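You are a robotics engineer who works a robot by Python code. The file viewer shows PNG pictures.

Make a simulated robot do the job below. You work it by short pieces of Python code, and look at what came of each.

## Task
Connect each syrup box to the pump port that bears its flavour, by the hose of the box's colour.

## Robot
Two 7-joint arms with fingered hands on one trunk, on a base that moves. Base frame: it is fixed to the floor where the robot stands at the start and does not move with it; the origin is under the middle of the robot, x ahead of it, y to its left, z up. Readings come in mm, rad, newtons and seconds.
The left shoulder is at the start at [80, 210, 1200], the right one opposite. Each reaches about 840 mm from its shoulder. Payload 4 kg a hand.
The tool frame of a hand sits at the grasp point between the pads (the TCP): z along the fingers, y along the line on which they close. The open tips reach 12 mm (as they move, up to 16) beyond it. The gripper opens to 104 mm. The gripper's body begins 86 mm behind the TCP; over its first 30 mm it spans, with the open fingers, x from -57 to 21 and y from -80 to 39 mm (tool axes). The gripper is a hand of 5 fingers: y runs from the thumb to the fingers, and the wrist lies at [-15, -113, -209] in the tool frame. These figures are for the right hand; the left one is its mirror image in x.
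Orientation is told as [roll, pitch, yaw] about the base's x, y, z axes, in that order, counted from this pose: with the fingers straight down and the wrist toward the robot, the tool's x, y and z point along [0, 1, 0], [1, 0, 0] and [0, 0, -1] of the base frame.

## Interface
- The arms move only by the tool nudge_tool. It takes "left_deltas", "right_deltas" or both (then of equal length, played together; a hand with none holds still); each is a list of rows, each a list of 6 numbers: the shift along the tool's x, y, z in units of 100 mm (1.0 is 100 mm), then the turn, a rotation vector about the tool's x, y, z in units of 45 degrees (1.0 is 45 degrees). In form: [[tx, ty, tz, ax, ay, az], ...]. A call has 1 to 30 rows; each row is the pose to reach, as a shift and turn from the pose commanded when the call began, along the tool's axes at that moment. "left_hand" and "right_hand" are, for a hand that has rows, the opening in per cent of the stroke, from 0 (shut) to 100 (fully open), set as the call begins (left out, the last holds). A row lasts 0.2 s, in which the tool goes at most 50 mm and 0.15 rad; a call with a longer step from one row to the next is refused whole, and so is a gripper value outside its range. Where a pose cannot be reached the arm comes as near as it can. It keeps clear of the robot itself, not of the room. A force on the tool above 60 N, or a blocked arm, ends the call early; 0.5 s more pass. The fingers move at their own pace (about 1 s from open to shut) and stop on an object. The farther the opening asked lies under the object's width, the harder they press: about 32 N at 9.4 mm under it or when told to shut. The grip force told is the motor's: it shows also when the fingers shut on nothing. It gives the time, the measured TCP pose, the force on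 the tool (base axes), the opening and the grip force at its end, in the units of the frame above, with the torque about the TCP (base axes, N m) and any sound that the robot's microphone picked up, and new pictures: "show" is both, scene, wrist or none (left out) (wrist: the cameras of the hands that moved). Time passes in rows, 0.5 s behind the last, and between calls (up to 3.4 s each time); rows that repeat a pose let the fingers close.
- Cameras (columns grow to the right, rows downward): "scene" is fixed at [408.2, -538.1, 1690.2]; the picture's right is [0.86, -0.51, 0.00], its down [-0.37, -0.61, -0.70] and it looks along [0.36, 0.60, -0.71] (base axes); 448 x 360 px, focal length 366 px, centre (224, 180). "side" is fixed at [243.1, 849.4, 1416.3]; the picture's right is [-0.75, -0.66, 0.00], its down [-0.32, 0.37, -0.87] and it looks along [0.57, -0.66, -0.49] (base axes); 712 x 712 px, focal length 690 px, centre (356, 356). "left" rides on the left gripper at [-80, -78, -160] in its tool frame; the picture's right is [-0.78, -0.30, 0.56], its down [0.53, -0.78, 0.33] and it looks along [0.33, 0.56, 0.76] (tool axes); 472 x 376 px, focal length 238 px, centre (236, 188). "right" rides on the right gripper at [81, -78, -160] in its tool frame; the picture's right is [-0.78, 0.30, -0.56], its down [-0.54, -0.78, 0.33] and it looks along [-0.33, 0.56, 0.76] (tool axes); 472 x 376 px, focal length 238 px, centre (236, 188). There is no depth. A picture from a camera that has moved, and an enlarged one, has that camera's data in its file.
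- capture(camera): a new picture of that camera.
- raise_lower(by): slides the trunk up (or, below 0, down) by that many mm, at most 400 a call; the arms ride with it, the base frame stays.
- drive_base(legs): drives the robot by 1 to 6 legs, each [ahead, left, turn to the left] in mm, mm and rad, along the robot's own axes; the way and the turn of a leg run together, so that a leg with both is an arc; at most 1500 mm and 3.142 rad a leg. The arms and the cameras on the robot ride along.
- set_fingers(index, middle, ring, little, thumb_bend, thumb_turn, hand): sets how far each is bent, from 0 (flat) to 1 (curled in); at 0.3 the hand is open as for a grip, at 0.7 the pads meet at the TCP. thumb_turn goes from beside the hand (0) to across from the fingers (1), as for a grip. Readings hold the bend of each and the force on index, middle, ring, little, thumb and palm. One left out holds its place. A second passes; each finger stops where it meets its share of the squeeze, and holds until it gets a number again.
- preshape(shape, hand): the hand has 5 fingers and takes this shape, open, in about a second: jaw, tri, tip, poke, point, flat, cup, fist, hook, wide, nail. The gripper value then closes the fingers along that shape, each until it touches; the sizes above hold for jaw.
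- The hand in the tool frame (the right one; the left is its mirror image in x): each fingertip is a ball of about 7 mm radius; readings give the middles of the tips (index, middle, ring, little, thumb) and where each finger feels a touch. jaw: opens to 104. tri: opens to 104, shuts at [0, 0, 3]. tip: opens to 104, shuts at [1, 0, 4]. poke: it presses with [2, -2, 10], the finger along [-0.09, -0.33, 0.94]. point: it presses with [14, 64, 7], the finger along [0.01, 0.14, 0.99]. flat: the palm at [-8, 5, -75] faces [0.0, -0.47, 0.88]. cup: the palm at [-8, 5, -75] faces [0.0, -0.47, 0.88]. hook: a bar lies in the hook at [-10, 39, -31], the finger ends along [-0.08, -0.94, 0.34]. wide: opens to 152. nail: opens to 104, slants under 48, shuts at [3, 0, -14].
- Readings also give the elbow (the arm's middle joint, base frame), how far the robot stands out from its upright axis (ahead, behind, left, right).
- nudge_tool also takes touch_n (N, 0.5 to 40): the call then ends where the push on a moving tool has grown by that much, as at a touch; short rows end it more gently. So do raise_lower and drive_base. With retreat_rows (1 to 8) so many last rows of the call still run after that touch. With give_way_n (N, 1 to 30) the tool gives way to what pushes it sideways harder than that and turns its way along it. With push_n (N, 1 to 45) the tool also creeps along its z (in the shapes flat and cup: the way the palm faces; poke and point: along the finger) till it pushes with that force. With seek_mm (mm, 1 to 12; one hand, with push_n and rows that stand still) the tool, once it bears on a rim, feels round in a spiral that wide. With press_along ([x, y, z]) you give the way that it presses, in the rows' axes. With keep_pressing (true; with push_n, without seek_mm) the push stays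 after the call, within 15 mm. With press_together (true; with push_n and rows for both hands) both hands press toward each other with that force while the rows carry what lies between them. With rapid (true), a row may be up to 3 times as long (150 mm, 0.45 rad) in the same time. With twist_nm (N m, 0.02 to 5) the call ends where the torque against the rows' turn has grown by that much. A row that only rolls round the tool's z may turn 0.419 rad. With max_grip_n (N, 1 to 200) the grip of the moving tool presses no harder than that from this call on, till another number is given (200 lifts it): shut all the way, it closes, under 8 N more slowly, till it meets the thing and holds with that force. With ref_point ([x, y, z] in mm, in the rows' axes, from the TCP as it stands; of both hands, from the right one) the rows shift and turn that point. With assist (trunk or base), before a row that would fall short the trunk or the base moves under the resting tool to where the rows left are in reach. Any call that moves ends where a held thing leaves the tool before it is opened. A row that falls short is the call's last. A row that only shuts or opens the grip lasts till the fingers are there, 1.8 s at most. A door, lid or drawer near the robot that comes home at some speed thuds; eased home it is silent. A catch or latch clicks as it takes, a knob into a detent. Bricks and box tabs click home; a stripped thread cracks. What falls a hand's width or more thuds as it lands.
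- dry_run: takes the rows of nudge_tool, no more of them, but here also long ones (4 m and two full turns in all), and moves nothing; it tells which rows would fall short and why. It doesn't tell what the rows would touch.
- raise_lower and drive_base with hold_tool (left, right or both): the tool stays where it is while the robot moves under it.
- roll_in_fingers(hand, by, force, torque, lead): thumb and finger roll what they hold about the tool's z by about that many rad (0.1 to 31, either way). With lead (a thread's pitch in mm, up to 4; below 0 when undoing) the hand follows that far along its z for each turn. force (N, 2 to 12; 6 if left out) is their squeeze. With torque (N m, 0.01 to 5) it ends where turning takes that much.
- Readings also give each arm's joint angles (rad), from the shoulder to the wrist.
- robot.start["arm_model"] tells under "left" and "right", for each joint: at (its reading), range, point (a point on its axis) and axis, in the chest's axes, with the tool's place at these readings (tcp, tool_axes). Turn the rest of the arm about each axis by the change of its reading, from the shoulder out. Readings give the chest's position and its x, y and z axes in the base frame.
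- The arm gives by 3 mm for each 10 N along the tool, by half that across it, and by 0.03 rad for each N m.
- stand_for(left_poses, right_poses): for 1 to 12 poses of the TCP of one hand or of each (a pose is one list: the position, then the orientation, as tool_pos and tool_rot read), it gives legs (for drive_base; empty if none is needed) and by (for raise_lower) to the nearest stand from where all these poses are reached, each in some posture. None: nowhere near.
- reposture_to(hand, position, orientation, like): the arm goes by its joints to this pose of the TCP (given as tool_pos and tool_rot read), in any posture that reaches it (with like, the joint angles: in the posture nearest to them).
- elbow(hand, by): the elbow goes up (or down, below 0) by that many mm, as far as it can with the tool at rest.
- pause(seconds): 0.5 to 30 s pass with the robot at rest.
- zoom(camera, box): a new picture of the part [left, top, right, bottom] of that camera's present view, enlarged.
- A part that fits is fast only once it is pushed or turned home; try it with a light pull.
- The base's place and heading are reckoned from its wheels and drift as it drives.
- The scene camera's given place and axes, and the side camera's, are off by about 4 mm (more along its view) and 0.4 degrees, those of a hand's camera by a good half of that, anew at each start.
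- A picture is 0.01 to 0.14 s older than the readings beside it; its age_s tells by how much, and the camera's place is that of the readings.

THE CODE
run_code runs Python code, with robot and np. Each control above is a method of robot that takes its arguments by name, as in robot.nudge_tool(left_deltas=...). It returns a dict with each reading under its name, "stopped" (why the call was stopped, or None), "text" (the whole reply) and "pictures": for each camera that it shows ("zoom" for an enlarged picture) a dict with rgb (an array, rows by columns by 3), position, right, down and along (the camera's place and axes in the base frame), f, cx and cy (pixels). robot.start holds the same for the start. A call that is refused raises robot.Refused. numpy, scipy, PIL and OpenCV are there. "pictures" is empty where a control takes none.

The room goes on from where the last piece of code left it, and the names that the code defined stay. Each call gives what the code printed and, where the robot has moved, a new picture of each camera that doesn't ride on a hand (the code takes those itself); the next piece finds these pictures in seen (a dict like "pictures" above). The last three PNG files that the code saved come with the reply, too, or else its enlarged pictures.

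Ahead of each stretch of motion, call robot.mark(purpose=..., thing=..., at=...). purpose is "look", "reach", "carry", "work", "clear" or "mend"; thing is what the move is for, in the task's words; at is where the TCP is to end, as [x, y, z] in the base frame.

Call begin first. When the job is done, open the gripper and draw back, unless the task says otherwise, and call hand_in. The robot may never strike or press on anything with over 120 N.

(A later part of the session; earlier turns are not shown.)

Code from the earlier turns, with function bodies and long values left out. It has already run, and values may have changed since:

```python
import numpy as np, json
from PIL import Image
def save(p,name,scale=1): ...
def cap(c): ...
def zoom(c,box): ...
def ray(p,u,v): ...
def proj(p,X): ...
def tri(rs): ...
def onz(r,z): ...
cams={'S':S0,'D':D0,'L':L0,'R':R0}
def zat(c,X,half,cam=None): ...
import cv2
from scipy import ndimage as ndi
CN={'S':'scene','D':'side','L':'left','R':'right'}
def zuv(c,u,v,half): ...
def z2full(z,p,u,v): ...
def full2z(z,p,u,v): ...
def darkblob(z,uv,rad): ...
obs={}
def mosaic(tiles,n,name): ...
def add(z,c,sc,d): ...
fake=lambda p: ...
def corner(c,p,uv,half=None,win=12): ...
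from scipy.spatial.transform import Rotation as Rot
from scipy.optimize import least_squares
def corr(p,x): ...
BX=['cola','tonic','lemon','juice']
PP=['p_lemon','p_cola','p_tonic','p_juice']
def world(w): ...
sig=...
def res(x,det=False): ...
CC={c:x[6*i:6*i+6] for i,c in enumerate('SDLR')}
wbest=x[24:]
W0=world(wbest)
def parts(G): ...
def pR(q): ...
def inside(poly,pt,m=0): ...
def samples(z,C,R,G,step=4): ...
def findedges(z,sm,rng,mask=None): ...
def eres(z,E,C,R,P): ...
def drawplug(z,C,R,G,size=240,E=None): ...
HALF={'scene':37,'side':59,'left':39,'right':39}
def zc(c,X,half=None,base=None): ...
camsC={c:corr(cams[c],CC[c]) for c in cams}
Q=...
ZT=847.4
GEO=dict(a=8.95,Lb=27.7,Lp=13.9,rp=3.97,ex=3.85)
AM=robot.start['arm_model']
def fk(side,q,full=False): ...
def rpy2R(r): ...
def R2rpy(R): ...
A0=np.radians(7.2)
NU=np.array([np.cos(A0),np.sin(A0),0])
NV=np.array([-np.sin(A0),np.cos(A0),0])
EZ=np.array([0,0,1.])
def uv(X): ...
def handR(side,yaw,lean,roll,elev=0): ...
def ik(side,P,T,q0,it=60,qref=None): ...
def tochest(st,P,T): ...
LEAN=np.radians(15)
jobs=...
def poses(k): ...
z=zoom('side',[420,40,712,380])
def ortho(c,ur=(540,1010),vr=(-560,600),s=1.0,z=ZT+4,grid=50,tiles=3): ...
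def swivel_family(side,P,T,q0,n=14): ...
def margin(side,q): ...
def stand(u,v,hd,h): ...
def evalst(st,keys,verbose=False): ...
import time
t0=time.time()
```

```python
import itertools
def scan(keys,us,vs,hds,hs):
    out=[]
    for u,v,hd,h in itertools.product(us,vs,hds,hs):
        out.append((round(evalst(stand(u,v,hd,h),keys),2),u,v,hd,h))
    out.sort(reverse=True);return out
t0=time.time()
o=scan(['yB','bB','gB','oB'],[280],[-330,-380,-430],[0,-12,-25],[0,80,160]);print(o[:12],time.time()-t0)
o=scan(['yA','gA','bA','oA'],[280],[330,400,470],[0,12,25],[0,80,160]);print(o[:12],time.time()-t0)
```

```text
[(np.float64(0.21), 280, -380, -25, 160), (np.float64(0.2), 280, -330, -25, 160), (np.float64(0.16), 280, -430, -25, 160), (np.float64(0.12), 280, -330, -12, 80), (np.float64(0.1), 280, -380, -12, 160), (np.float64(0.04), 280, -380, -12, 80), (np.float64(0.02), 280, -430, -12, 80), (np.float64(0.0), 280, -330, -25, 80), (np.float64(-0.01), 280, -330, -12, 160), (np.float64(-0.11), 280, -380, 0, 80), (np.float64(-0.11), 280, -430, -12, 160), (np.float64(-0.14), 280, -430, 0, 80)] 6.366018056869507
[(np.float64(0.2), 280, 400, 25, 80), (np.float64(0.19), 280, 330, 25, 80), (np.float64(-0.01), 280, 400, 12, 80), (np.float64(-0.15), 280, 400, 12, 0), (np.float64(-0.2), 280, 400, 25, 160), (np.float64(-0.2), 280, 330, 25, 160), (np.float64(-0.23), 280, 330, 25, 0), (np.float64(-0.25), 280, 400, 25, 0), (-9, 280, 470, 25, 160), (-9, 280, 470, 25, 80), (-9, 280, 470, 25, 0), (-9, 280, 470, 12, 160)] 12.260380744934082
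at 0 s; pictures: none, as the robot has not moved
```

```python
jobs={'yB':('left','lemon_box',11.2,35),'bB':('left','p_cola',7.2,20),'gB':('left','p_tonic',7.2,20),'oB':('left','juice_box',7.5,35),
      'yA':('right','p_lemon',7.2,28),'gA':('right','tonic_box',7.3,35),'bA':('right','cola_box',6.7,35),'oA':('right','p_juice',7.2,20)}
t0=time.time()
o=scan(['yB','bB','gB','oB'],[280],[-300,-340,-380],[-10,-20,-30],[80,130,180]);print(np.array(o[:8]).tolist(),time.time()-t0)
o=scan(['yA','gA','bA','oA'],[280],[320,360,400],[10,20,30],[40,80,130]);print(np.array(o[:8]).tolist(),time.time()-t0)
o=scan(['yA','gA','bA'],[280],[360,400,450,500],[10,20,30],[80,130]);print(np.array(o[:8]).tolist(),time.time()-t0)
evalst(stand(280,-340,-20,130),['yB','bB','gB','oB'],True)
```

```text
[[0.42, 280.0, -300.0, -30.0, 180.0], [0.38, 280.0, -300.0, -20.0, 130.0], [0.36, 280.0, -340.0, -20.0, 130.0], [0.35, 280.0, -340.0, -30.0, 180.0], [0.35, 280.0, -340.0, -30.0, 130.0], [0.35, 280.0, -380.0, -30.0, 130.0], [0.34, 280.0, -300.0, -30.0, 130.0], [0.32, 280.0, -300.0, -20.0, 180.0]] 4.166390657424927
[[0.3, 280.0, 320.0, 30.0, 80.0], [0.29, 280.0, 320.0, 30.0, 130.0], [0.29, 280.0, 320.0, 20.0, 80.0], [0.26, 280.0, 360.0, 30.0, 80.0], [0.2, 280.0, 320.0, 20.0, 130.0], [0.18, 280.0, 360.0, 20.0, 80.0], [0.12, 280.0, 320.0, 10.0, 40.0], [0.1, 280.0, 360.0, 10.0, 40.0]] 8.067492961883545
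[[0.51, 280.0, 450.0, 30.0, 130.0], [0.51, 280.0, 400.0, 30.0, 130.0], [0.51, 280.0, 400.0, 20.0, 130.0], [0.51, 280.0, 360.0, 30.0, 130.0], [0.41, 280.0, 450.0, 20.0, 130.0], [0.4, 280.0, 360.0, 20.0, 130.0], [0.39, 280.0, 500.0, 30.0, 80.0], [0.36, 280.0, 500.0, 30.0, 130.0]] 10.721906185150146
yB 0.63 ([0.82, -0.08, -1.1, 1.61, -0.19, -0.9, 0.6], array([  41.8,  197. , -297.9]))
yB 0.56 ([0.56, 0.74, -0.86, 1.06, 0.38, -1.45, 2.31], array([ 232.2,  324.6, -229.5]))
bB 0.71 ([-0.46, -0.44, 0.52, 1.85, 0.03, -0.8, 0.71], array([ -54.6,  263.3, -264.5]))
bB 0.41 ([0.27, 1.1, 1.46, 0.76, -1.28, -0.95, 1.05], array([ 338.8,  260.6, -137.6]))
gB 0.7 ([-0.59, -0.42, 0.39, 1.86, -0.03, -0.81, 0.72], array([ -42.6,  279.5, -266.3]))
gB 0.53 ([0.38, 0.73, 0.32, 0.88, -0.45, -1.31, 1.45], array([ 253.1,  273.7, -234.3]))
oB 0.61 ([0.07, -0.54, 0.01, 1.95, -0.03, -0.72, 0.47], array([ -94.2,  197. , -246.6]))
oB 0.36 ([-0.46, 0.43, 0.03, 1.33, -0.19, -1.64, 2.49], array([ 172.3,  161.6, -280.6]))
at 0 s; pictures: none, as the robot has not moved
```

```python
ST={'r':robot.start}
def upd(r,keys=None,side=None):
    ST['r']=r
    if r.get('stopped'): print('STOPPED:',r['stopped'])
    return r
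def legto(x,y,a):
    x0,y0,a0=ST['r']['robot x, y, heading'];d=Rot.from_euler('z',-a0).as_matrix()[:2,:2]@[x-x0,y-y0];t=a-a0
    V=np.eye(2) if abs(t)<1e-4 else np.array([[np.sin(t),np.cos(t)-1],[1-np.cos(t),np.sin(t)]])/t
    w=np.linalg.solve(V,d);return [float(w[0]),float(w[1]),float(t)]
sL=stand(280,-315,-18,130);print(sL,evalst(sL,['yB','bB','gB','oB']))
robot.mark(purpose='reach',thing='yellow hose, its plug at the JUICE box side',at=[784,-334,857])
upd(robot.raise_lower(by=130))
leg=legto(*sL[:3]);print(leg)
r=upd(robot.drive_base(legs=[leg]));print(r['text'])
```

```text
(np.float64(317.2720849408097), np.float64(-277.4228255160553), np.float64(-0.18849555921538758), 130) 0.37956711319384184
[343.67830949256495, -246.96054874014325, -0.18649555921538757]
time: 5.3
left_tool_pos: [862.8, -64.8, 1253.0]
left_tool_rot: [-0.002, 0.003, -0.187]
left_wrist_force: [0.0, 0.3, 0.0]
left_ft_torque: [-0.02, -0.01, 0.0]
left_finger_gap: 103.8
left_gripper_force: 0.1
left_shape: jaw
left_bend: [0.3, 0.3, 0.3, 0.3, 0.3, 0.97]
left_finger forces: [0.0, 0.1, 0.0, 0.0, 0.0, 0.1]
left_fingertips: [[-6.0, 58.9, 2.9], [11.3, 59.1, 3.9], [27.8, 59.8, -0.6], [42.8, 56.7, -19.4], [-0.1, -59.3, 1.6]]
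left_joint angles: [0.733, 1.171, -0.471, 1.735, 0.749, -2.016, 0.229]
left_elbow: [646.8, 64.7, 1196.7]
right_tool_pos: [774.9, -509.1, 1159.5]
right_tool_rot: [0.001, 0.002, -0.188]
right_wrist_force: [0.2, -0.2, 0.2]
right_ft_torque: [-0.02, -0.03, 0.01]
right_finger_gap: 103.6
right_gripper_force: 0.1
right_shape: jaw
right_bend: [0.3, 0.3, 0.3, 0.3, 0.3, 0.97]
right_finger forces: [0.1, 0.0, 0.0, 0.1, 0.0, 0.0]
right_fingertips: [[6.1, 58.0, 3.5], [-11.2, 59.0, 4.0], [-27.2, 58.7, 0.6], [-42.5, 57.8, -19.1], [0.5, -59.2, 1.6]]
right_joint angles: [-0.253, 0.747, 0.106, 1.902, -0.178, -1.995, 0.023]
right_elbow: [532.0, -482.3, 1096.9]
trunk travel left (down, up): [-705.0, 135.0]
robot x, y, heading: [304.8, -271.3, -0.186]
stands out: [585.0, 270.0, 467.0, 288.0]
chest position: [308.7, -274.6, 1329.6]
chest axes: [[0.9825, -0.1863, -0.0031], [0.1863, 0.9825, -0.0006], [0.0031, 0.0, 1.0]]
at 5 s; pictures: scene, side
```

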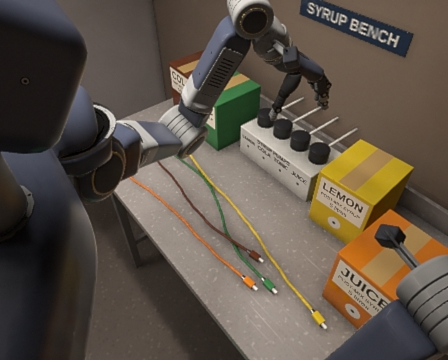

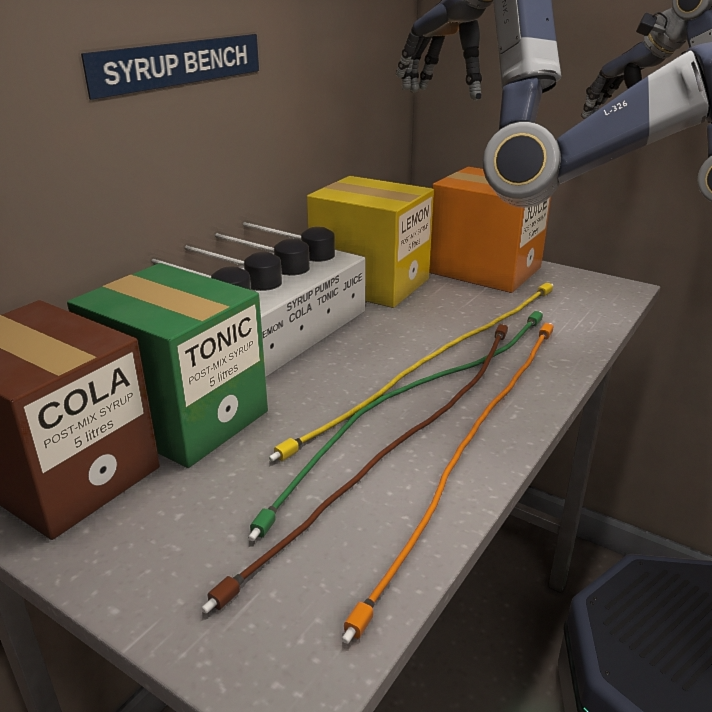

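```python
L1=cap('left');R1=cap('right')
def overlay(p,name,sc=2,W=None):
    im=cv2.resize(p['rgb'],None,fx=sc,fy=sc,interpolation=cv2.INTER_CUBIC)
    for k,X in (W or W0).items():
        if (X-p['position'])@p['along']>30:
            u=proj(p,X)*sc;cv2.circle(im,(int(u[0]),int(u[1])),3,(255,0,0),1)
    Image.fromarray(im).save(name)
overlay(corr(L1,CC['L']),'a.png');overlay(corr(R1,CC['R']),'b.png')
```

```text
at 5 s; pictures: a.png, b.png
```

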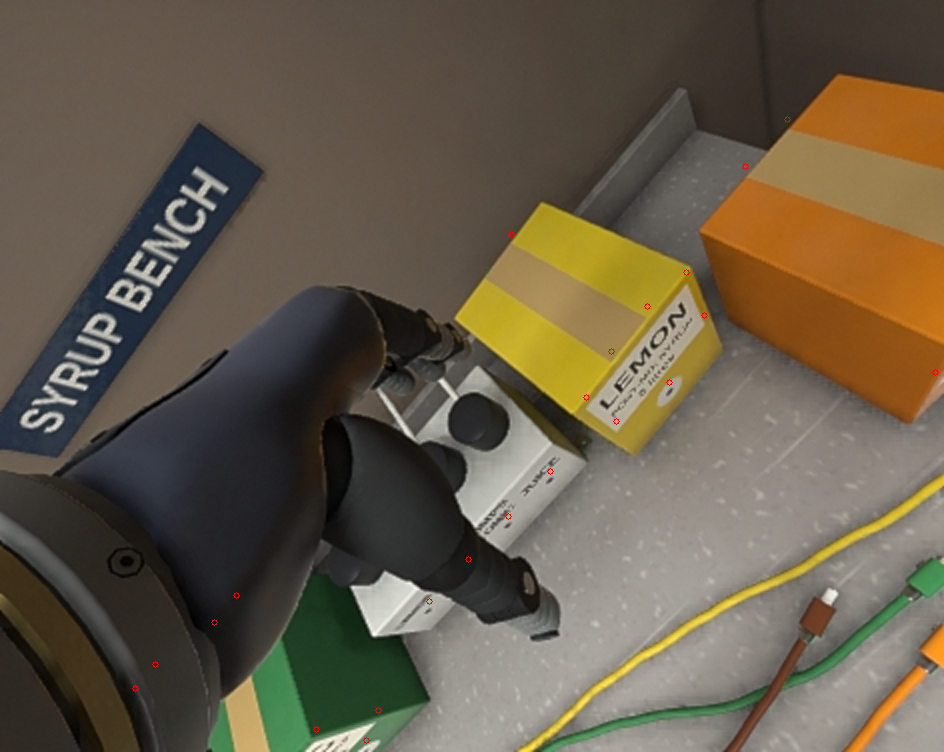

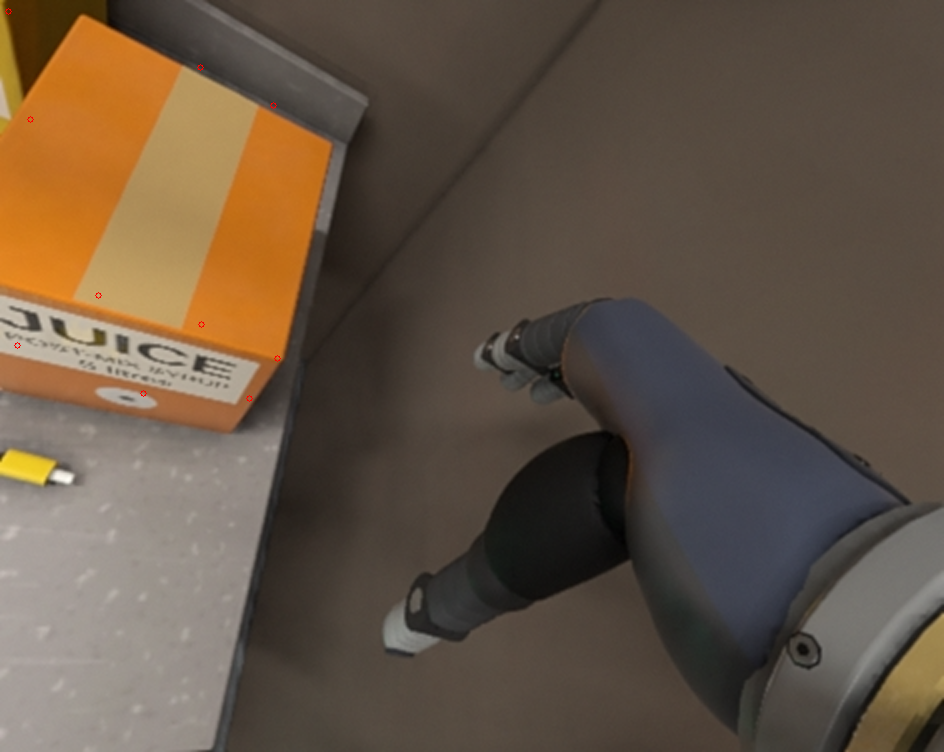

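```python
VIEWS=[dict(c=c,p={k:v for k,v in cams[c].items() if k!='rgb'},st=0,obs={k:obs[k][c] for k in obs if c in obs[k]}) for c in 'SDLR']
DR={0:np.zeros(3),1:np.zeros(3)};DC={0:np.zeros(3),1:np.array([304.8,-271.3,0])};CUR=[1]
def r2w(P,T=None,st=None,d=None):
    st=CUR[0] if st is None else st;d=DR[st] if d is None else d
    Rz=Rot.from_euler('z',d[2]).as_matrix();Pw=Rz@(np.asarray(P,float)-DC[st])+DC[st]+[d[0],d[1],0]
    return Pw if T is None else (Pw,Rz@T)
def w2r(P,T=None):
    d=DR[CUR[0]];Rz=Rot.from_euler('z',d[2]).as_matrix();Pr=Rz.T@(np.asarray(P,float)-DC[CUR[0]]-[d[0],d[1],0])+DC[CUR[0]]
    return Pr if T is None else (Pr,Rz.T@T)
def wcam(c,p,st=None,cc=None,d=None,n=None):
    cc=CC[c] if cc is None else cc
    q=corr(p,cc if n is None else cc+n)
    if c in 'LR':
        P,B=r2w(q['position'],np.array([q['right'],q['down'],q['along']]).T,st,d)
        q['position']=P;q['right'],q['down'],q['along']=B.T
    return q
ishole=lambda k:k.endswith('_box') or k.startswith('p_')
NS=np.r_[[0.35]*3,[0.0015]*3]
def BA(verbose=True):
    global wbest,W0
    sts=[s for s in DR if s>0];hv=[v for v in VIEWS if v['c'] in 'LR']
    x0=np.concatenate([CC[c] for c in 'SDLR']+[wbest]+[DR[s] for s in sts]+[v.get('n',np.zeros(6)) for v in hv])
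    o1=24+len(wbest);o2=o1+3*len(sts)
    def f(x,det=False):
        W=world(x[24:o1]);r=[];j=0;dd=[]
        for v in VIEWS:
            c=v['c'];cc=x[6*'SDLR'.index(c):][:6];n=None;d=np.zeros(3)
            if c in 'LR':
                n=x[o2+6*j:][:6];j+=1;r.append(n/NS)
                if v['st']>0:d=x[o1+3*sts.index(v['st']):][:3]
            q=wcam(c,v['p'],v['st'],cc,d,n);ks=list(v['obs'])
            if not ks: continue
            e=proj(q,np.array([W[k] for k in ks]))-np.array([v['obs'][k] for k in ks])
            r.append((e/np.array([[.1 if ishole(k) else .2] for k in ks])).ravel());dd.append(dict(zip(ks,e)))
        for i,c in enumerate('SDLR'): r.append(x[6*i:6*i+6]/sig[c]*.8)
        r.append(x[o1:o2]/np.tile([30,30,.05],len(sts)))
        return dd if det else np.concatenate(r)
    s=least_squares(f,x0,loss='soft_l1',f_scale=1.5,x_scale='jac',max_nfev=25);x=s.x
    for i,c in enumerate('SDLR'):CC[c]=x[6*i:6*i+6]
    wbest=x[24:o1];W0=world(wbest)
    for i,t in enumerate(sts):DR[t]=x[o1+3*i:][:3]
    for j,v in enumerate(hv):v['n']=x[o2+6*j:][:6]
    if verbose:
        print('drift',{t:np.round(DR[t]*[1,1,57.3],2).tolist() for t in sts},'zport',round(wbest[16],2),round(wbest[25],2),'yaws',np.degrees(wbest[[2,5,8,11,14]]))
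        print('L',np.round(CC['L']*[1,1,1,57.3,57.3,57.3],2).tolist(),'R',np.round(CC['R']*[1,1,1,57.3,57.3,57.3],2).tolist())
        print('last',{k:np.round(e,2).tolist() for k,e in f(x,True)[-1].items()},'n',np.round(hv[-1]['n']*[1,1,1,57.3,57.3,57.3],2).tolist())
def cornerB(c,p,uv,win=10,half=None):
    z=zuv(c,*uv,half or HALF[c]); q=full2z(z,p,*uv)
    g=cv2.GaussianBlur(z['rgb'][...,2].astype(np.float32),(0,0),1.0)
    try: r=cv2.cornerSubPix(g,np.array([[q-.5]],np.float32),(win,win),(1,1),(3,50,0.01))[0,0]+.5
    except Exception: return None,None
    if np.linalg.norm(r-q)<1e-4: return None,None
    return z2full(z,p,*r),tile(z,r)
def tile(z,r):
    im=np.pad(z['rgb'],((50,50),(50,50),(0,0)));t=im[int(r[1]):int(r[1])+100,int(r[0]):int(r[0])+100].copy();t[49:52,49:52]=(255,0,0);return t
def detect(c,p,keys=None,gate=1.5,n=None,off=(0,0)):
    q=wcam(c,p,n=n);H,W=p['rgb'].shape[:2];o={};tl=[]
    for k,X in W0.items():
        if keys is not None and not any(k.startswith(a) for a in keys):continue
        dist=(X-q['position'])@q['along']
        if dist<40:continue
        u=proj(q,X)+off
        if not(5<u[0]<W-5 and 5<u[1]<H-5):continue
        if '_t' not in k or k.startswith('p_'):
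            d=q['position']-X
            if d@NU/np.linalg.norm(d)>-.06:continue
        if ishole(k):
            z=zuv(CN[c],*u,HALF[CN[c]]);rad=z['f']/dist*4.3
            cen,a=darkblob(z,full2z(z,p,*u),rad*1.8)
            if a>np.pi*rad**2*2.2:continue
            r=z2full(z,p,*cen);t=tile(z,cen)
        else:
            r,t=cornerB(CN[c],p,u)
            if r is None:continue
        if np.linalg.norm(r-u)<gate:
            o[k]=r;cv2.putText(t,k,(0,10),0,.35,(0,255,255));tl.append(t)
    return o,tl
strip=lambda p:{k:v for k,v in p.items() if k!='rgb'}
vL=dict(c='L',p=strip(L1),st=1,obs={'lemon_box':np.array([669,391])/2,'p_juice':np.array([549,480])/2,'p_tonic':np.array([508,525])/2,'p_lemon':np.array([428,611])/2})
vR=dict(c='R',p=strip(R1),st=1,obs={'juice_box':np.array([126,398])/2,'juice_lTR':np.array([259,362])/2,'juice_tBL':np.array([182,66])/2})
VIEWS+=[vL,vR];BA()
oL,t1=detect('L',L1,gate=2.5);oR,t2=detect('R',R1,gate=2.5);mosaic(t1+t2,10,'m.png')
```

```text
drift {1: [5.91, -6.08, -0.13]} zport 897.61 897.53 yaws [ 6.7  7.2 11.2  7.5  7.3]
L [0.93, 1.29, -3.52, -0.09, 0.25, 0.09] R [0.08, -0.66, -0.15, 0.23, -0.05, 0.08]
last {'juice_box': [-0.0, -0.07], 'juice_lTR': [0.1, 0.45], 'juice_tBL': [-0.04, -0.05]} n [0.11, -0.01, -0.01, 0.08, 0.02, 0.07]
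at 5 s; pictures: m.png
```

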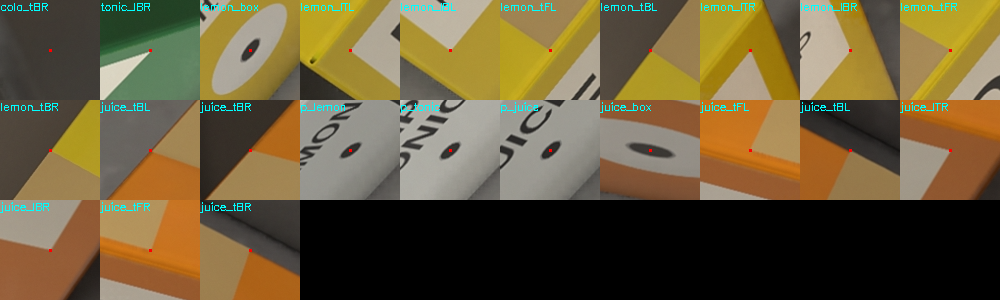

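```python
oL.pop('cola_tBR');vL['obs']=oL;vR['obs']=oR
oS,t1=detect('S',cap('scene'),keys=['lemon','tonic_l'],gate=1.2);oD,t2=detect('D',cap('side'),keys=['lemon','tonic','cola'],gate=1.2)
mosaic(t1+t2,12,'m.png')
VIEWS[0]['obs'].update({k:v for k,v in oS.items() if k.startswith('lemon')});VIEWS[1]['obs'].update(oD)
BA()
from scipy.spatial.transform import Slerp
from scipy.interpolate import CubicSpline,PchipInterpolator
def cur(side,world=True):
    r=ST['r'];P=np.array(r[side+'_tool_pos'],float);T=rpy2R(r[side+'_tool_rot'])
    return r2w(P,T) if world else (P,T)
def path(side,wps,vmax=42,wmax=.13,nmin=3,n=None,ease=True,start=None):
    "world poses -> rows; smooth curve through the waypoints"
    P0,T0=start or cur(side)
    X=[np.zeros(6)]+[np.r_[T0.T@(P-P0),Rot.from_matrix(T0.T@T).as_rotvec()] for P,T in wps];X=np.array(X)
    cost=lambda d:np.maximum(np.linalg.norm(d[:,:3],axis=1)/vmax,np.linalg.norm(d[:,3:],axis=1)/wmax)
    s=np.r_[0,np.cumsum(np.maximum(cost(np.diff(X,axis=0)),1e-3))]
    # interpolate positions in world axes so that no axis overshoots
    Pw=np.array([P0]+[P for P,T in wps]);B=np.c_[NU,NV,EZ]
    fp=PchipInterpolator(s,Pw@B);fr=PchipInterpolator(s,X[:,3:])
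    ss=np.linspace(0,s[-1],400);Y=np.c_[(fp(ss)@B.T-P0)@T0,fr(ss)]
    L=np.r_[0,np.cumsum(cost(np.diff(Y,axis=0)))]
    N=n or max(nmin,int(np.ceil(L[-1]))+(2 if ease else 0))
    w=np.ones(N)
    if ease and N>=5: w[0]=w[-1]=.35;w[1]=w[-2]=.75
    elif ease and N>=3: w[0]=w[-1]=.6
    t=np.cumsum(w)/w.sum()*L[-1]
    Y=np.c_[[np.interp(t,L,Y[:,i]) for i in range(6)]].T
    return (Y/np.r_[[100]*3,[np.pi/4]*3]).round(5).tolist()
def axis(yaw,elev=0): return np.array([np.cos(yaw)*np.cos(elev),np.sin(yaw)*np.cos(elev),np.sin(elev)])
q=Q['yB'];Tg=handR('left',q[3],LEAN,0)
Ppre=q[:3]+EZ*60-NU*22
rows=path('left',[(Ppre+EZ*170-NU*15+NV*50,Tg),(Ppre,Tg)])
print(len(rows));print(robot.dry_run(left_deltas=rows)['text'])
print(uv(cur('left')[0]),uv(cur('right')[0]))
```

```text
drift {1: [7.58, -6.82, -0.05]} zport 897.34 897.28 yaws [ 6.7  7.3 11.3  7.5  7.2]
L [0.63, 1.01, -3.73, -0.1, 0.26, 0.05] R [-0.11, -0.46, -0.12, 0.2, -0.05, 0.06]
last {'juice_box': [-0.04, -0.03], 'juice_tFL': [0.04, 0.1], 'juice_tBL': [0.06, 0.06], 'juice_lTR': [0.04, 0.01], 'juice_lBR': [-0.0, -0.02], 'juice_tFR': [-0.01, 0.08], 'juice_tBR': [0.0, -0.14]} n [0.03, 0.06, 0.02, 0.02, -0.02, 0.04]
14
every row is in reach
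left fingertips at the last pose, as now bent (base frame): [[811.0, -337.0, 915.0], [812.0, -321.0, 910.0], [814.0, -304.0, 909.0], [811.0, -284.0, 924.0], [694.0, -328.0, 915.0]]
[ 854.7 -180.6 1253. ] [ 711.4 -610.3 1159.5]
at 5 s; pictures: scene, side, m.png
```

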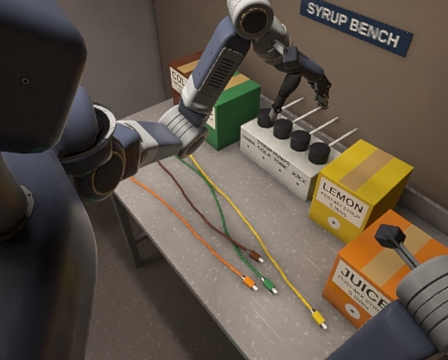

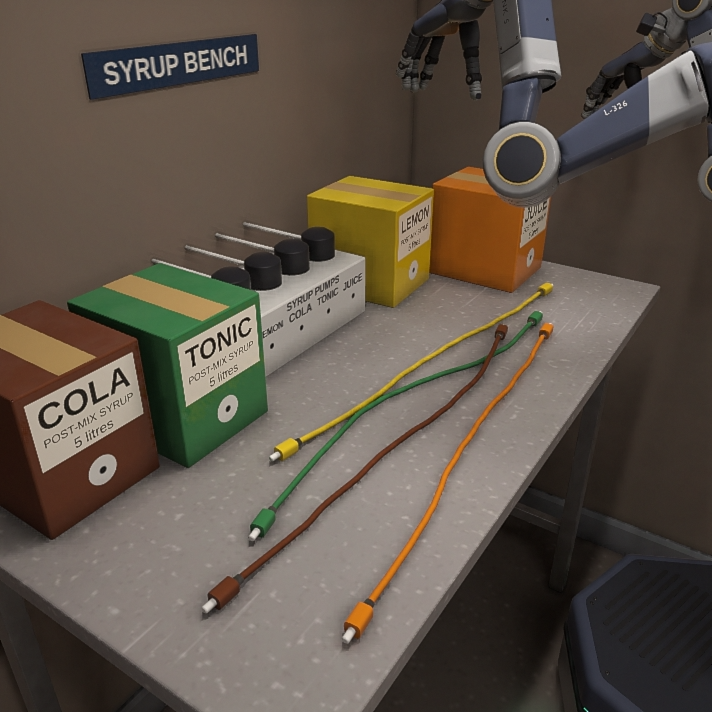

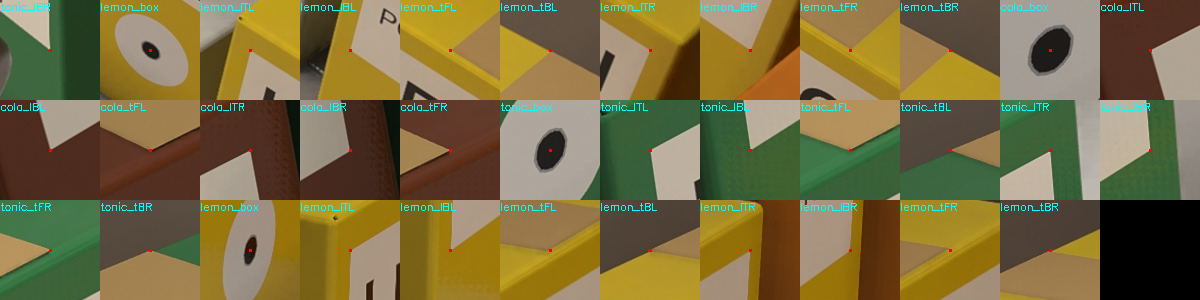

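```python
def brief(r,side):
    P,T=cur(side)
    print(f"t={r['time']} {side} uv={uv(P)} F={r[side+'_wrist_force']} M={r[side+'_ft_torque']} gap={r[side+'_finger_gap']} grip={r[side+'_gripper_force']} ff={r[side+'_finger forces']}")
    print('  q',r[side+'_joint angles'],'elbow',uv(r2w(r[side+'_elbow'])))
    known=('time','left_','right_','trunk travel','robot x','stands out','chest ','at ')
    for l in r['text'].split('\n'):
        if not l.startswith(known):print('  >>',l)
def go(side,rows,hand=None,**kw):
    a={side+'_deltas':rows}
    if hand is not None:a[side+'_hand']=hand
    r=upd(robot.nudge_tool(**a,**kw));brief(r,side);return r
robot.mark(purpose='reach',thing='yellow hose plug',at=w2r(q[:3]).round().tolist())
r=go('left',rows,28);print(r['left_fingertips'],r['left_bend'])
L2=cap('left');overlay(wcam('L',L2),'a.png')
```

```text
t=9.1 left uv=[ 711.1 -428.9  917.1] F=[-0.5, 0.3, 0.7] M=[0.0, 0.03, 0.01] gap=28.8 grip=0.1 ff=[0.0, 0.0, 0.0, 0.0, 0.0, 0.1]
  q [0.735, 0.707, -1.822, 1.766, 0.075, -1.203, 1.524] elbow [ 588.7  -45.5 1104.7]
  >> left joints allow a turn about the tool's z of: [6.283, -1.92]
[[-6.2, 22.9, 3.7], [10.9, 22.9, 3.7], [26.7, 22.5, 0.0], [41.1, 23.9, -12.5], [-0.1, -22.5, 3.0]] [0.59, 0.59, 0.59, 0.59, 0.59, 1.0]
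at 9 s; pictures: scene, side, a.png
```

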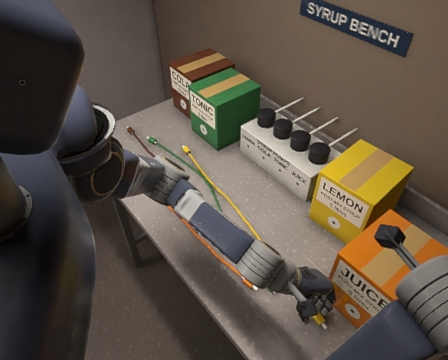

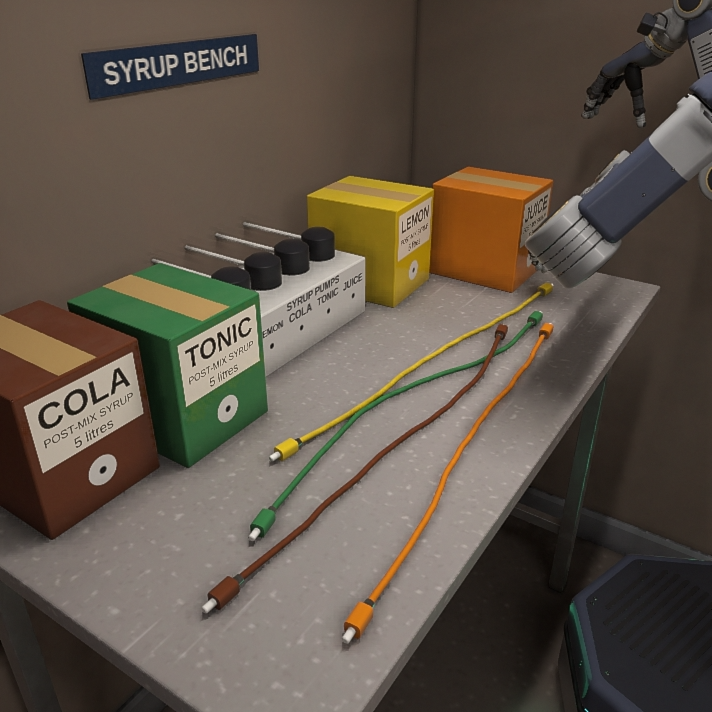

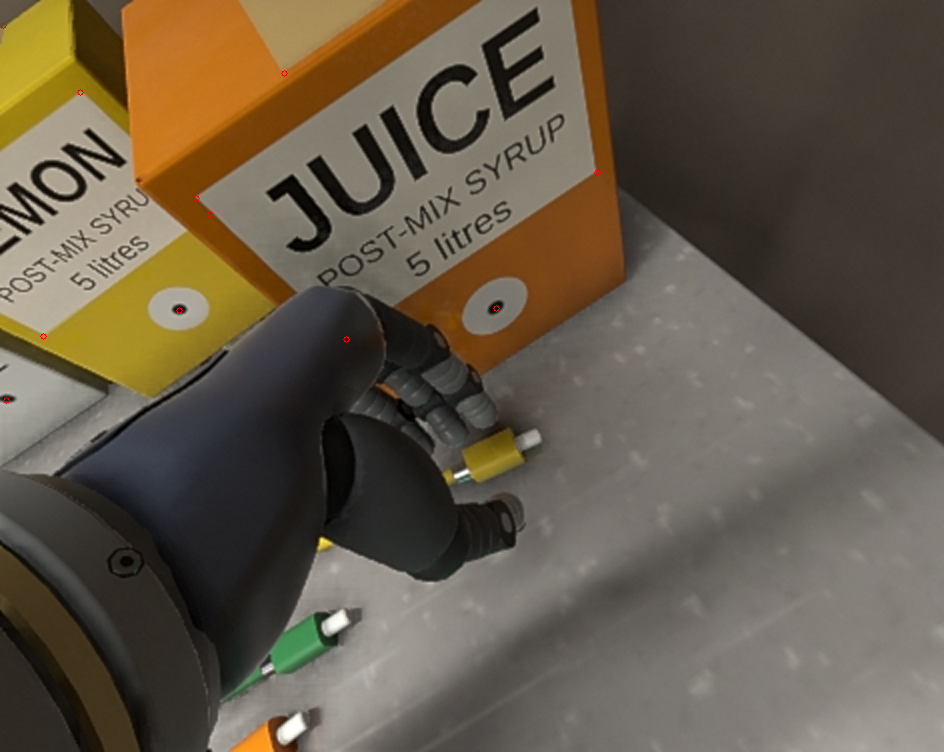

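```python
def addview(c,p,keys=None,gate=1.5,drop=(),name='m.png',ba=True):
    o,t=detect(c,p,keys,gate)
    for k in drop:o.pop(k,None)
    v=dict(c=c,p=strip(p),st=CUR[0],obs=o);VIEWS.append(v)
    if t:mosaic(t,10,name)
    if ba:BA()
    return v
v2=addview('L',L2,drop=['lemon_lBR','juice_lBL'])
def zw(c,X,p,n=None,half=None):
    u,v=proj(wcam(c,p,n=n),X)
    return wcam(c,zuv(CN[c],u,v,half or HALF[CN[c]]),n=n)
def fitplug(zs,C,R,prior,rgs=(2.5,1.8,1.2,.8,.6),mask=None,extra=None):
    "prior: sigma of shift (plug axes, mm) and of turn (plug axes, rad)"
    P=parts(GEO);d=np.zeros(6);C0,R0=np.array(C,float),R
    pose=lambda d:(C0+R0@d[:3],R0@Rot.from_rotvec(d[3:]).as_matrix())
    for rg in rgs:
        C,R=pose(d);EE=[]
        for z in zs:
            ppm=z['f']/np.linalg.norm(C-z['position'])
            EE.append((findedges(z,samples(z,C,R,GEO,step=1.0*ppm),max(rg*ppm,2.5),z.get('mask')),ppm))
        def f(d):
            C,R=pose(d)
            r=[eres(z,E,C,R,P)/ppm/.2 for z,(E,ppm) in zip(zs,EE)]
            r=[np.sign(a)*np.sqrt(np.log1p(a*a))*.7 for a in r]
            return np.concatenate(r+[d/prior]+([extra(C,R)] if extra else []))
        s=least_squares(f,d,x_scale=np.r_[1,1,1,.03,.03,.03],max_nfev=20);d=s.x
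    C,R=pose(d)
    inl=[(int((np.abs(eres(z,E,C,R,P)/ppm)<.3).sum()),len(E)) for z,(E,ppm) in zip(zs,EE)]
    print('  fit shift',np.round(d[:3],2).tolist(),'turn',np.round(np.degrees(d[3:]),1).tolist(),'inliers',inl)
    return C,R
ZP=wbest[16]-41.0
S2=cap('scene');D2=cap('side')
zL=zw('L',Q['yB'][:3],L2,v2['n']);
C,R=fitplug([zL],np.r_[Q['yB'][:2],ZP],pR(np.r_[Q['yB'][:4],0,0]),np.r_[3,3,.3,.03,.02,.1])
print(C,np.degrees(np.arctan2(R[1,0],R[0,0])),Q['yB'][:3])
P,T=cur('left');print('in tool',T.T@(C-P))
Image.fromarray(drawplug(zL,C,R,GEO,400)).save('a.png')
save(zuv('scene',315,298,37),'b.png',2)
```

```text
drift {1: [7.42, -6.59, -0.04]} zport 897.24 897.2 yaws [ 6.8  7.3 11.3  7.5  7.3]
L [1.17, 1.53, -3.81, -0.1, 0.18, -0.04] R [-0.43, -0.81, 0.1, 0.23, -0.05, 0.04]
last {'lemon_box': [0.0, 0.02], 'lemon_lBL': [-0.01, 0.01], 'lemon_lTR': [-0.06, -0.03], 'juice_box': [0.01, -0.01], 'juice_lTL': [-0.05, 0.03], 'juice_tFL': [0.04, -0.0], 'juice_lBR': [0.05, -0.01]} n [0.1, 0.07, -0.27, 0.01, -0.02, -0.04]
  fit shift [-0.94, 0.65, 0.02] turn [0.6, -0.7, 0.3] inliers [(130, 134)]
[ 784.9 -333.2  856.3] -91.09489566778264 [ 784.2 -334.1  856.5]
in tool [19.3 25.8 57.8]
at 9 s; pictures: m.png, a.png, b.png
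```

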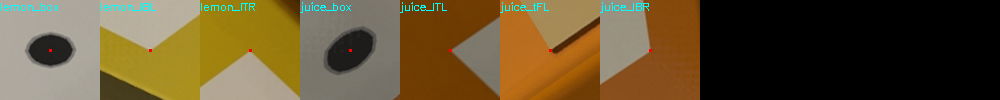

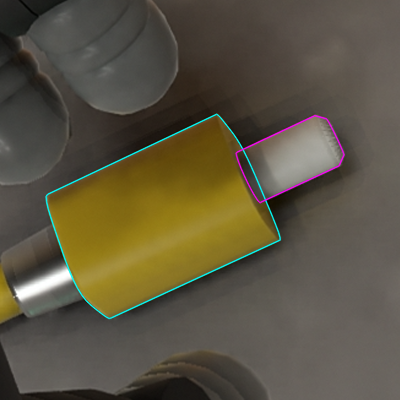

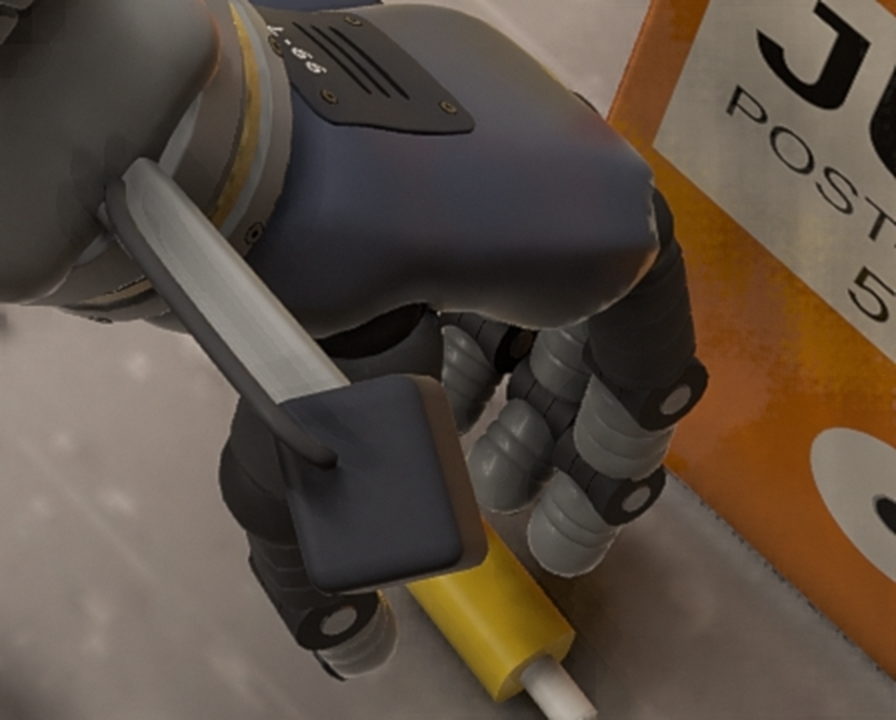

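```python
zs_=zuv('scene',315,298,37);zl_=zuv('left',222,205,55);save(zl_,'a.png',2)
P,T=cur('left')
def toolplane(z,u,v,x):
    o,d=ray(z,u,v);o=T.T@(o-P);d=T.T@d;return o+d*(x-o[0])/d[0]
zS=wcam('S',zs_)
for nm,(u,v),x in[('PIP cap',(675,403),-18),('DIP cap',(637,497),-15.5),('PIP outer',(708,385),-14),('thumb IP',(342,620),-9),('tip',(570,532),-6.2)]:
    print(nm,toolplane(zS,u/2,v/2,x),toolplane(zS,u/2,v/2,x+5))
```

```text
PIP cap [-18.   35.8 -31.7] [-13.   40.7 -23.2]
DIP cap [-15.5  30.   -7.9] [-10.5  34.8   0.9]
PIP outer [-14.   47.5 -24.3] [ -9.   52.5 -15.8]
thumb IP [ -9.  -31.7 -12.9] [ -4.  -27.7  -4.4]
tip [-6.2 22.9  6.5] [-1.2 27.5 15.3]
at 9 s; pictures: a.png
```

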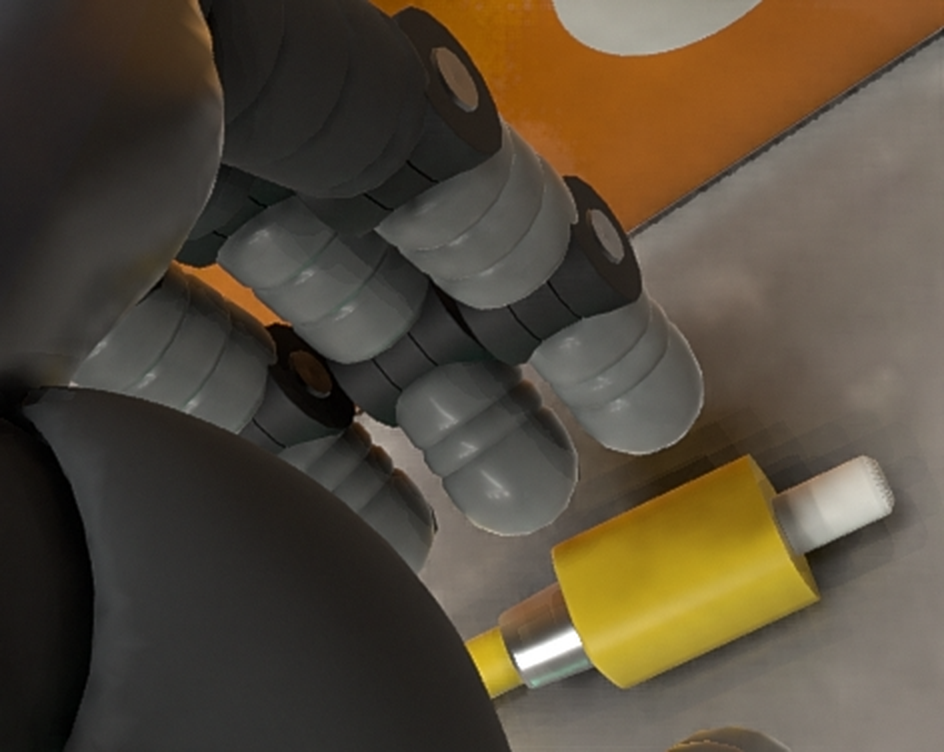

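```python
zLL=wcam('L',zl_,n=v2['n'])
for nm,a,b in[('PIP cap',(675,403),(455,78)),('DIP cap',(637,497),(606,241)),('index tip',(570,532),(641,392)),('middle tip',(512,472),(515,472))]:
    X,e=tri([ray(zS,a[0]/2,a[1]/2),ray(zLL,b[0]/2,b[1]/2)]);print(nm,T.T@(X-P),np.round(e,1))
tips=np.array(r['left_fingertips'])
print([ (2*proj(zLL,P+T@t)).round() for t in tips],[ (2*proj(zS,P+T@t)).round() for t in tips])
```

```text
PIP cap [-18.1  35.6 -32.5] [0.3 0.3]
DIP cap [-13.3  32.1  -3.8] [0.2 0.2]
index tip [-4.1 24.7 11.2] [0.7 0.7]
middle tip [21.9 34.  27.4] [0.3 0.3]
[array([617., 372.]), array([490., 455.]), array([357., 524.]), array([174., 554.]), array([713., 815.])] [array([570., 522.]), array([506., 458.]), array([448., 389.]), array([402., 291.]), array([352., 617.])]
at 9 s; pictures: none, as the robot has not moved
```

```python
def grasp_pose(side,C,yaw,tilt=0,c=1.7,off=0,h=14.3,lean=LEAN):
    s=1 if side=='right' else -1
    T=handR(side,yaw,lean,-tilt);a=axis(yaw);far=np.cross(EZ,a)*(-s)
    P=np.r_[C[:2],ZP-9+h]-a*c+far*off
    return P,T
yaw=np.arctan2(R[1,0],R[0,0]);Cp,Rp=C,R
Pg,Tg=grasp_pose('left',C,yaw,tilt=np.radians(7),off=-2.0,h=13.8)
print('tips over table',[round((Pg+Tg@t)[2]-(ZP-9),1) for t in tips],'plug in tool',Tg.T@(C-Pg))
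print('PIP u',uv(Pg+Tg@[9,52,-32]),uv(Pg+Tg@[24,49,-32]))
rows=path('left',[(Pg+EZ*26-NU*2,Tg),(Pg,Tg)],vmax=8,wmax=.03)
print(len(rows),robot.dry_run(left_deltas=rows)['text'])
r=go('left',rows,24,touch_n=4);print(r['left_fingertips'])
L3=cap('left');overlay(wcam('L',L3),'a.png')
P,T=cur('left');print('err',P-Pg,np.degrees(Rot.from_matrix(Tg.T@T).as_rotvec()))
```

```text
tips over table [np.float64(14.6), np.float64(10.2), np.float64(9.7), np.float64(18.1), np.float64(8.2)] plug in tool [-0.4  1.4  5.3]
PIP u [ 785.3 -417.1  895.7] [ 784.9 -402.4  891.5]
11 every row is in reach
left fingertips at the last pose, as now bent (base frame): [[799.0, -332.0, 861.0], [800.0, -315.0, 857.0], [800.0, -299.0, 856.0], [801.0, -281.0, 864.0], [754.0, -325.0, 855.0]]
STOPPED: stopped in row 11 (left hand): the force on the tool changed by as much as was asked; the commanded pose now lies on the row's line, as far along as the tool got
t=12.5 left uv=[ 735.9 -426.6  865.4] F=[-1.5, 0.0, 0.6] M=[0.03, -0.03, 0.0] gap=25.9 grip=0.0 ff=[0.0, 0.6, 0.1, 0.0, 1.3, 0.0]
  q [0.773, 0.634, -1.927, 1.581, -0.187, -1.007, 1.646] elbow [ 571.2  -45.4 1092.4]
  >> left joints allow a turn about the tool's z of: [6.109, -2.269]
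  >> stopped in row 11 (left hand): the force on the tool changed by as much as was asked; the commanded pose now lies on the row's line, as far along as the tool got
[[-5.1, 19.4, 3.7], [10.9, 18.2, 3.6], [27.4, 19.9, 0.8], [41.8, 22.4, -11.7], [0.4, -20.3, 3.1]]
err [0.7 0.4 4.4] [-0.2  0.2  0.1]
at 13 s; pictures: scene, side, a.png
```

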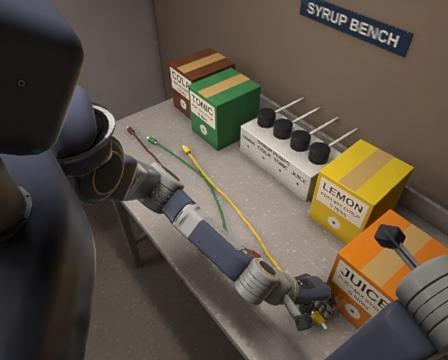

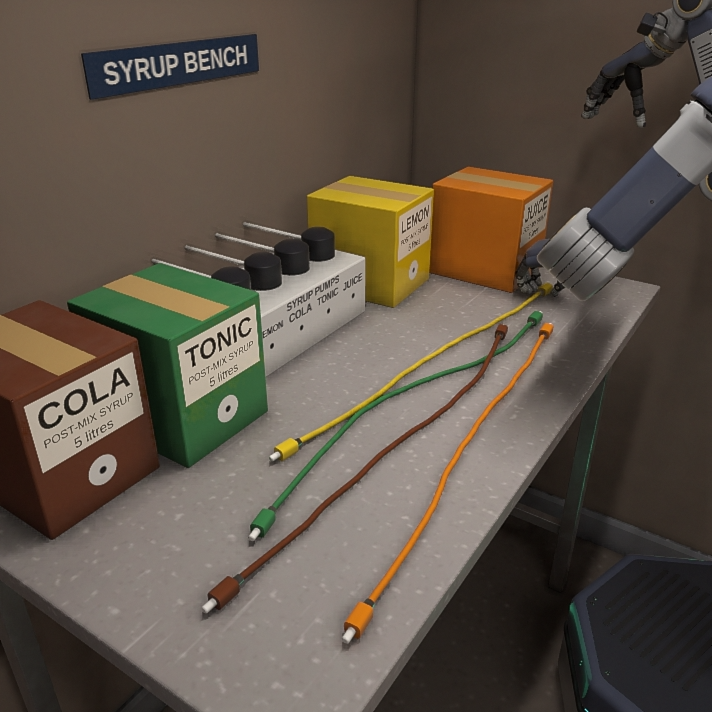

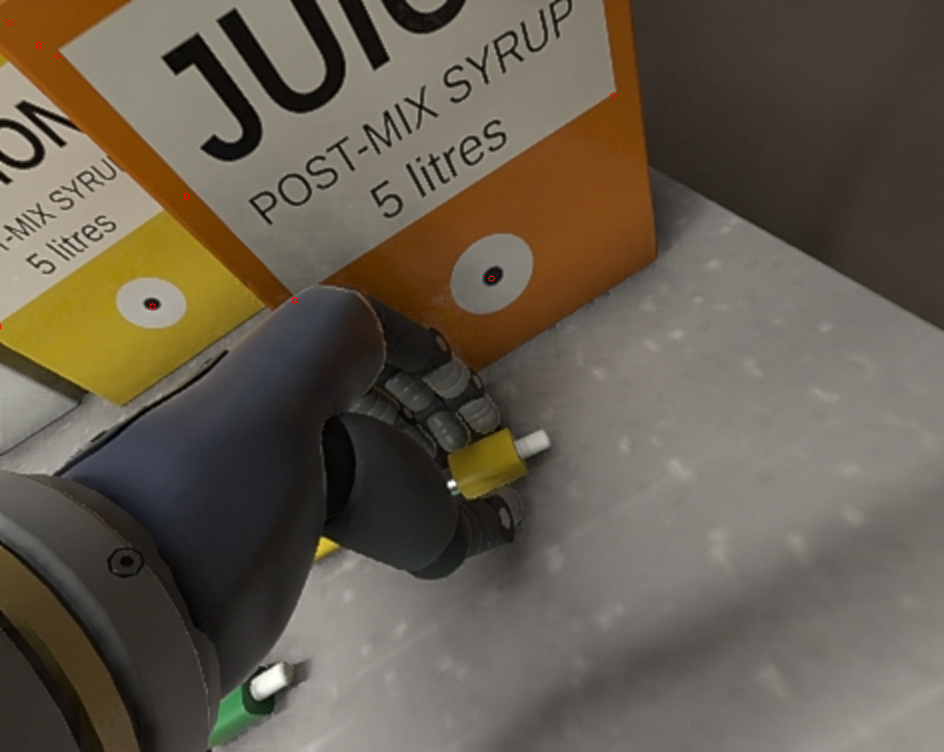

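```python
print(r['text'])
v3=addview('L',L3,keys=['juice_box','juice_lT','juice_lBR','lemon_box'],gate=3)
zL=zw('L',Cp,L3,v3['n'])
C,R=fitplug([zL],Cp,Rp,np.r_[3,3,1,.1,.05,.1])
P,T=cur('left');print(C,'in tool',T.T@(C-P))
Image.fromarray(drawplug(zL,C,R,GEO,400)).save('a.png')
a=zuv('side',535,280,40);b=zuv('scene',318,308,30)
Image.fromarray(np.hstack([a['rgb'],cv2.resize(b['rgb'],(886,712),interpolation=cv2.INTER_CUBIC)])).save('b.png')
```

```text
time: 12.5
left_tool_pos: [776.2, -324.1, 865.4]
left_tool_rot: [-0.259, -0.126, -0.019]
left_wrist_force: [-1.5, 0.0, 0.6]
left_ft_torque: [0.03, -0.03, 0.0]
left_finger_gap: 25.9
left_gripper_force: 0.0
left_shape: jaw
left_bend: [0.61, 0.61, 0.6, 0.6, 0.6, 1.0]
left_finger forces: [0.0, 0.6, 0.1, 0.0, 1.3, 0.0]
left_fingertips: [[-5.1, 19.4, 3.7], [10.9, 18.2, 3.6], [27.4, 19.9, 0.8], [41.8, 22.4, -11.7], [0.4, -20.3, 3.1]]
left_touch: [-, [12.7, 54.6, -31.3], -, -, [5.3, -21.6, 10.8]]
left_joint angles: [0.773, 0.634, -1.927, 1.581, -0.187, -1.007, 1.646]
left_elbow: [564.8, 33.3, 1092.4]
right_tool_pos: [774.6, -509.2, 1159.3]
right_tool_rot: [0.001, 0.002, -0.188]
right_wrist_force: [0.3, -0.2, -0.2]
right_ft_torque: [0.0, -0.02, -0.01]
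right_finger_gap: 103.6
right_gripper_force: 0.0
right_shape: jaw
right_bend: [0.3, 0.3, 0.3, 0.3, 0.3, 0.97]
right_finger forces: [0.0, 0.1, 0.0, 0.1, 0.1, 0.0]
right_fingertips: [[6.1, 58.0, 3.5], [-11.2, 59.0, 4.0], [-27.2, 58.7, 0.6], [-42.5, 57.8, -19.1], [0.5, -59.2, 1.6]]
right_joint angles: [-0.251, 0.749, 0.106, 1.899, -0.178, -1.995, 0.023]
right_elbow: [531.8, -481.6, 1094.9]
left joints allow a turn about the tool's z of: [6.109, -2.269]
trunk travel left (down, up): [-704.0, 136.0]
robot x, y, heading: [304.8, -271.3, -0.186]
stands out: [582.0, 270.0, 422.0, 288.0]
chest position: [307.0, -274.1, 1328.5]
chest axes: [[0.9825, -0.1861, -0.0023], [0.1861, 0.9825, -0.0002], [0.0023, -0.0002, 1.0]]
stopped in row 11 (left hand): the force on the tool changed by as much as was asked; the commanded pose now lies on the row's line, as far along as the tool got
drift {1: [7.44, -6.19, -0.03]} zport 898.08 898.03 yaws [ 6.8  7.3 11.3  7.5  7.3]
L [0.62, 1.65, -4.35, -0.13, 0.19, -0.05] R [-0.19, -0.86, -0.57, 0.25, -0.06, 0.02]
last {'lemon_box': [0.02, 0.01], 'juice_box': [-0.04, 0.02]} n [-0.38, 0.33, 0.25, -0.1, -0.01, -0.02]
  fit shift [-0.43, -0.24, 0.92] turn [-1.1, 0.4, -0.2] inliers [(131, 137)]
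[ 784.6 -332.7  857.2] in tool [0.1 0.  8.6]
at 13 s; pictures: m.png, a.png, b.png
```

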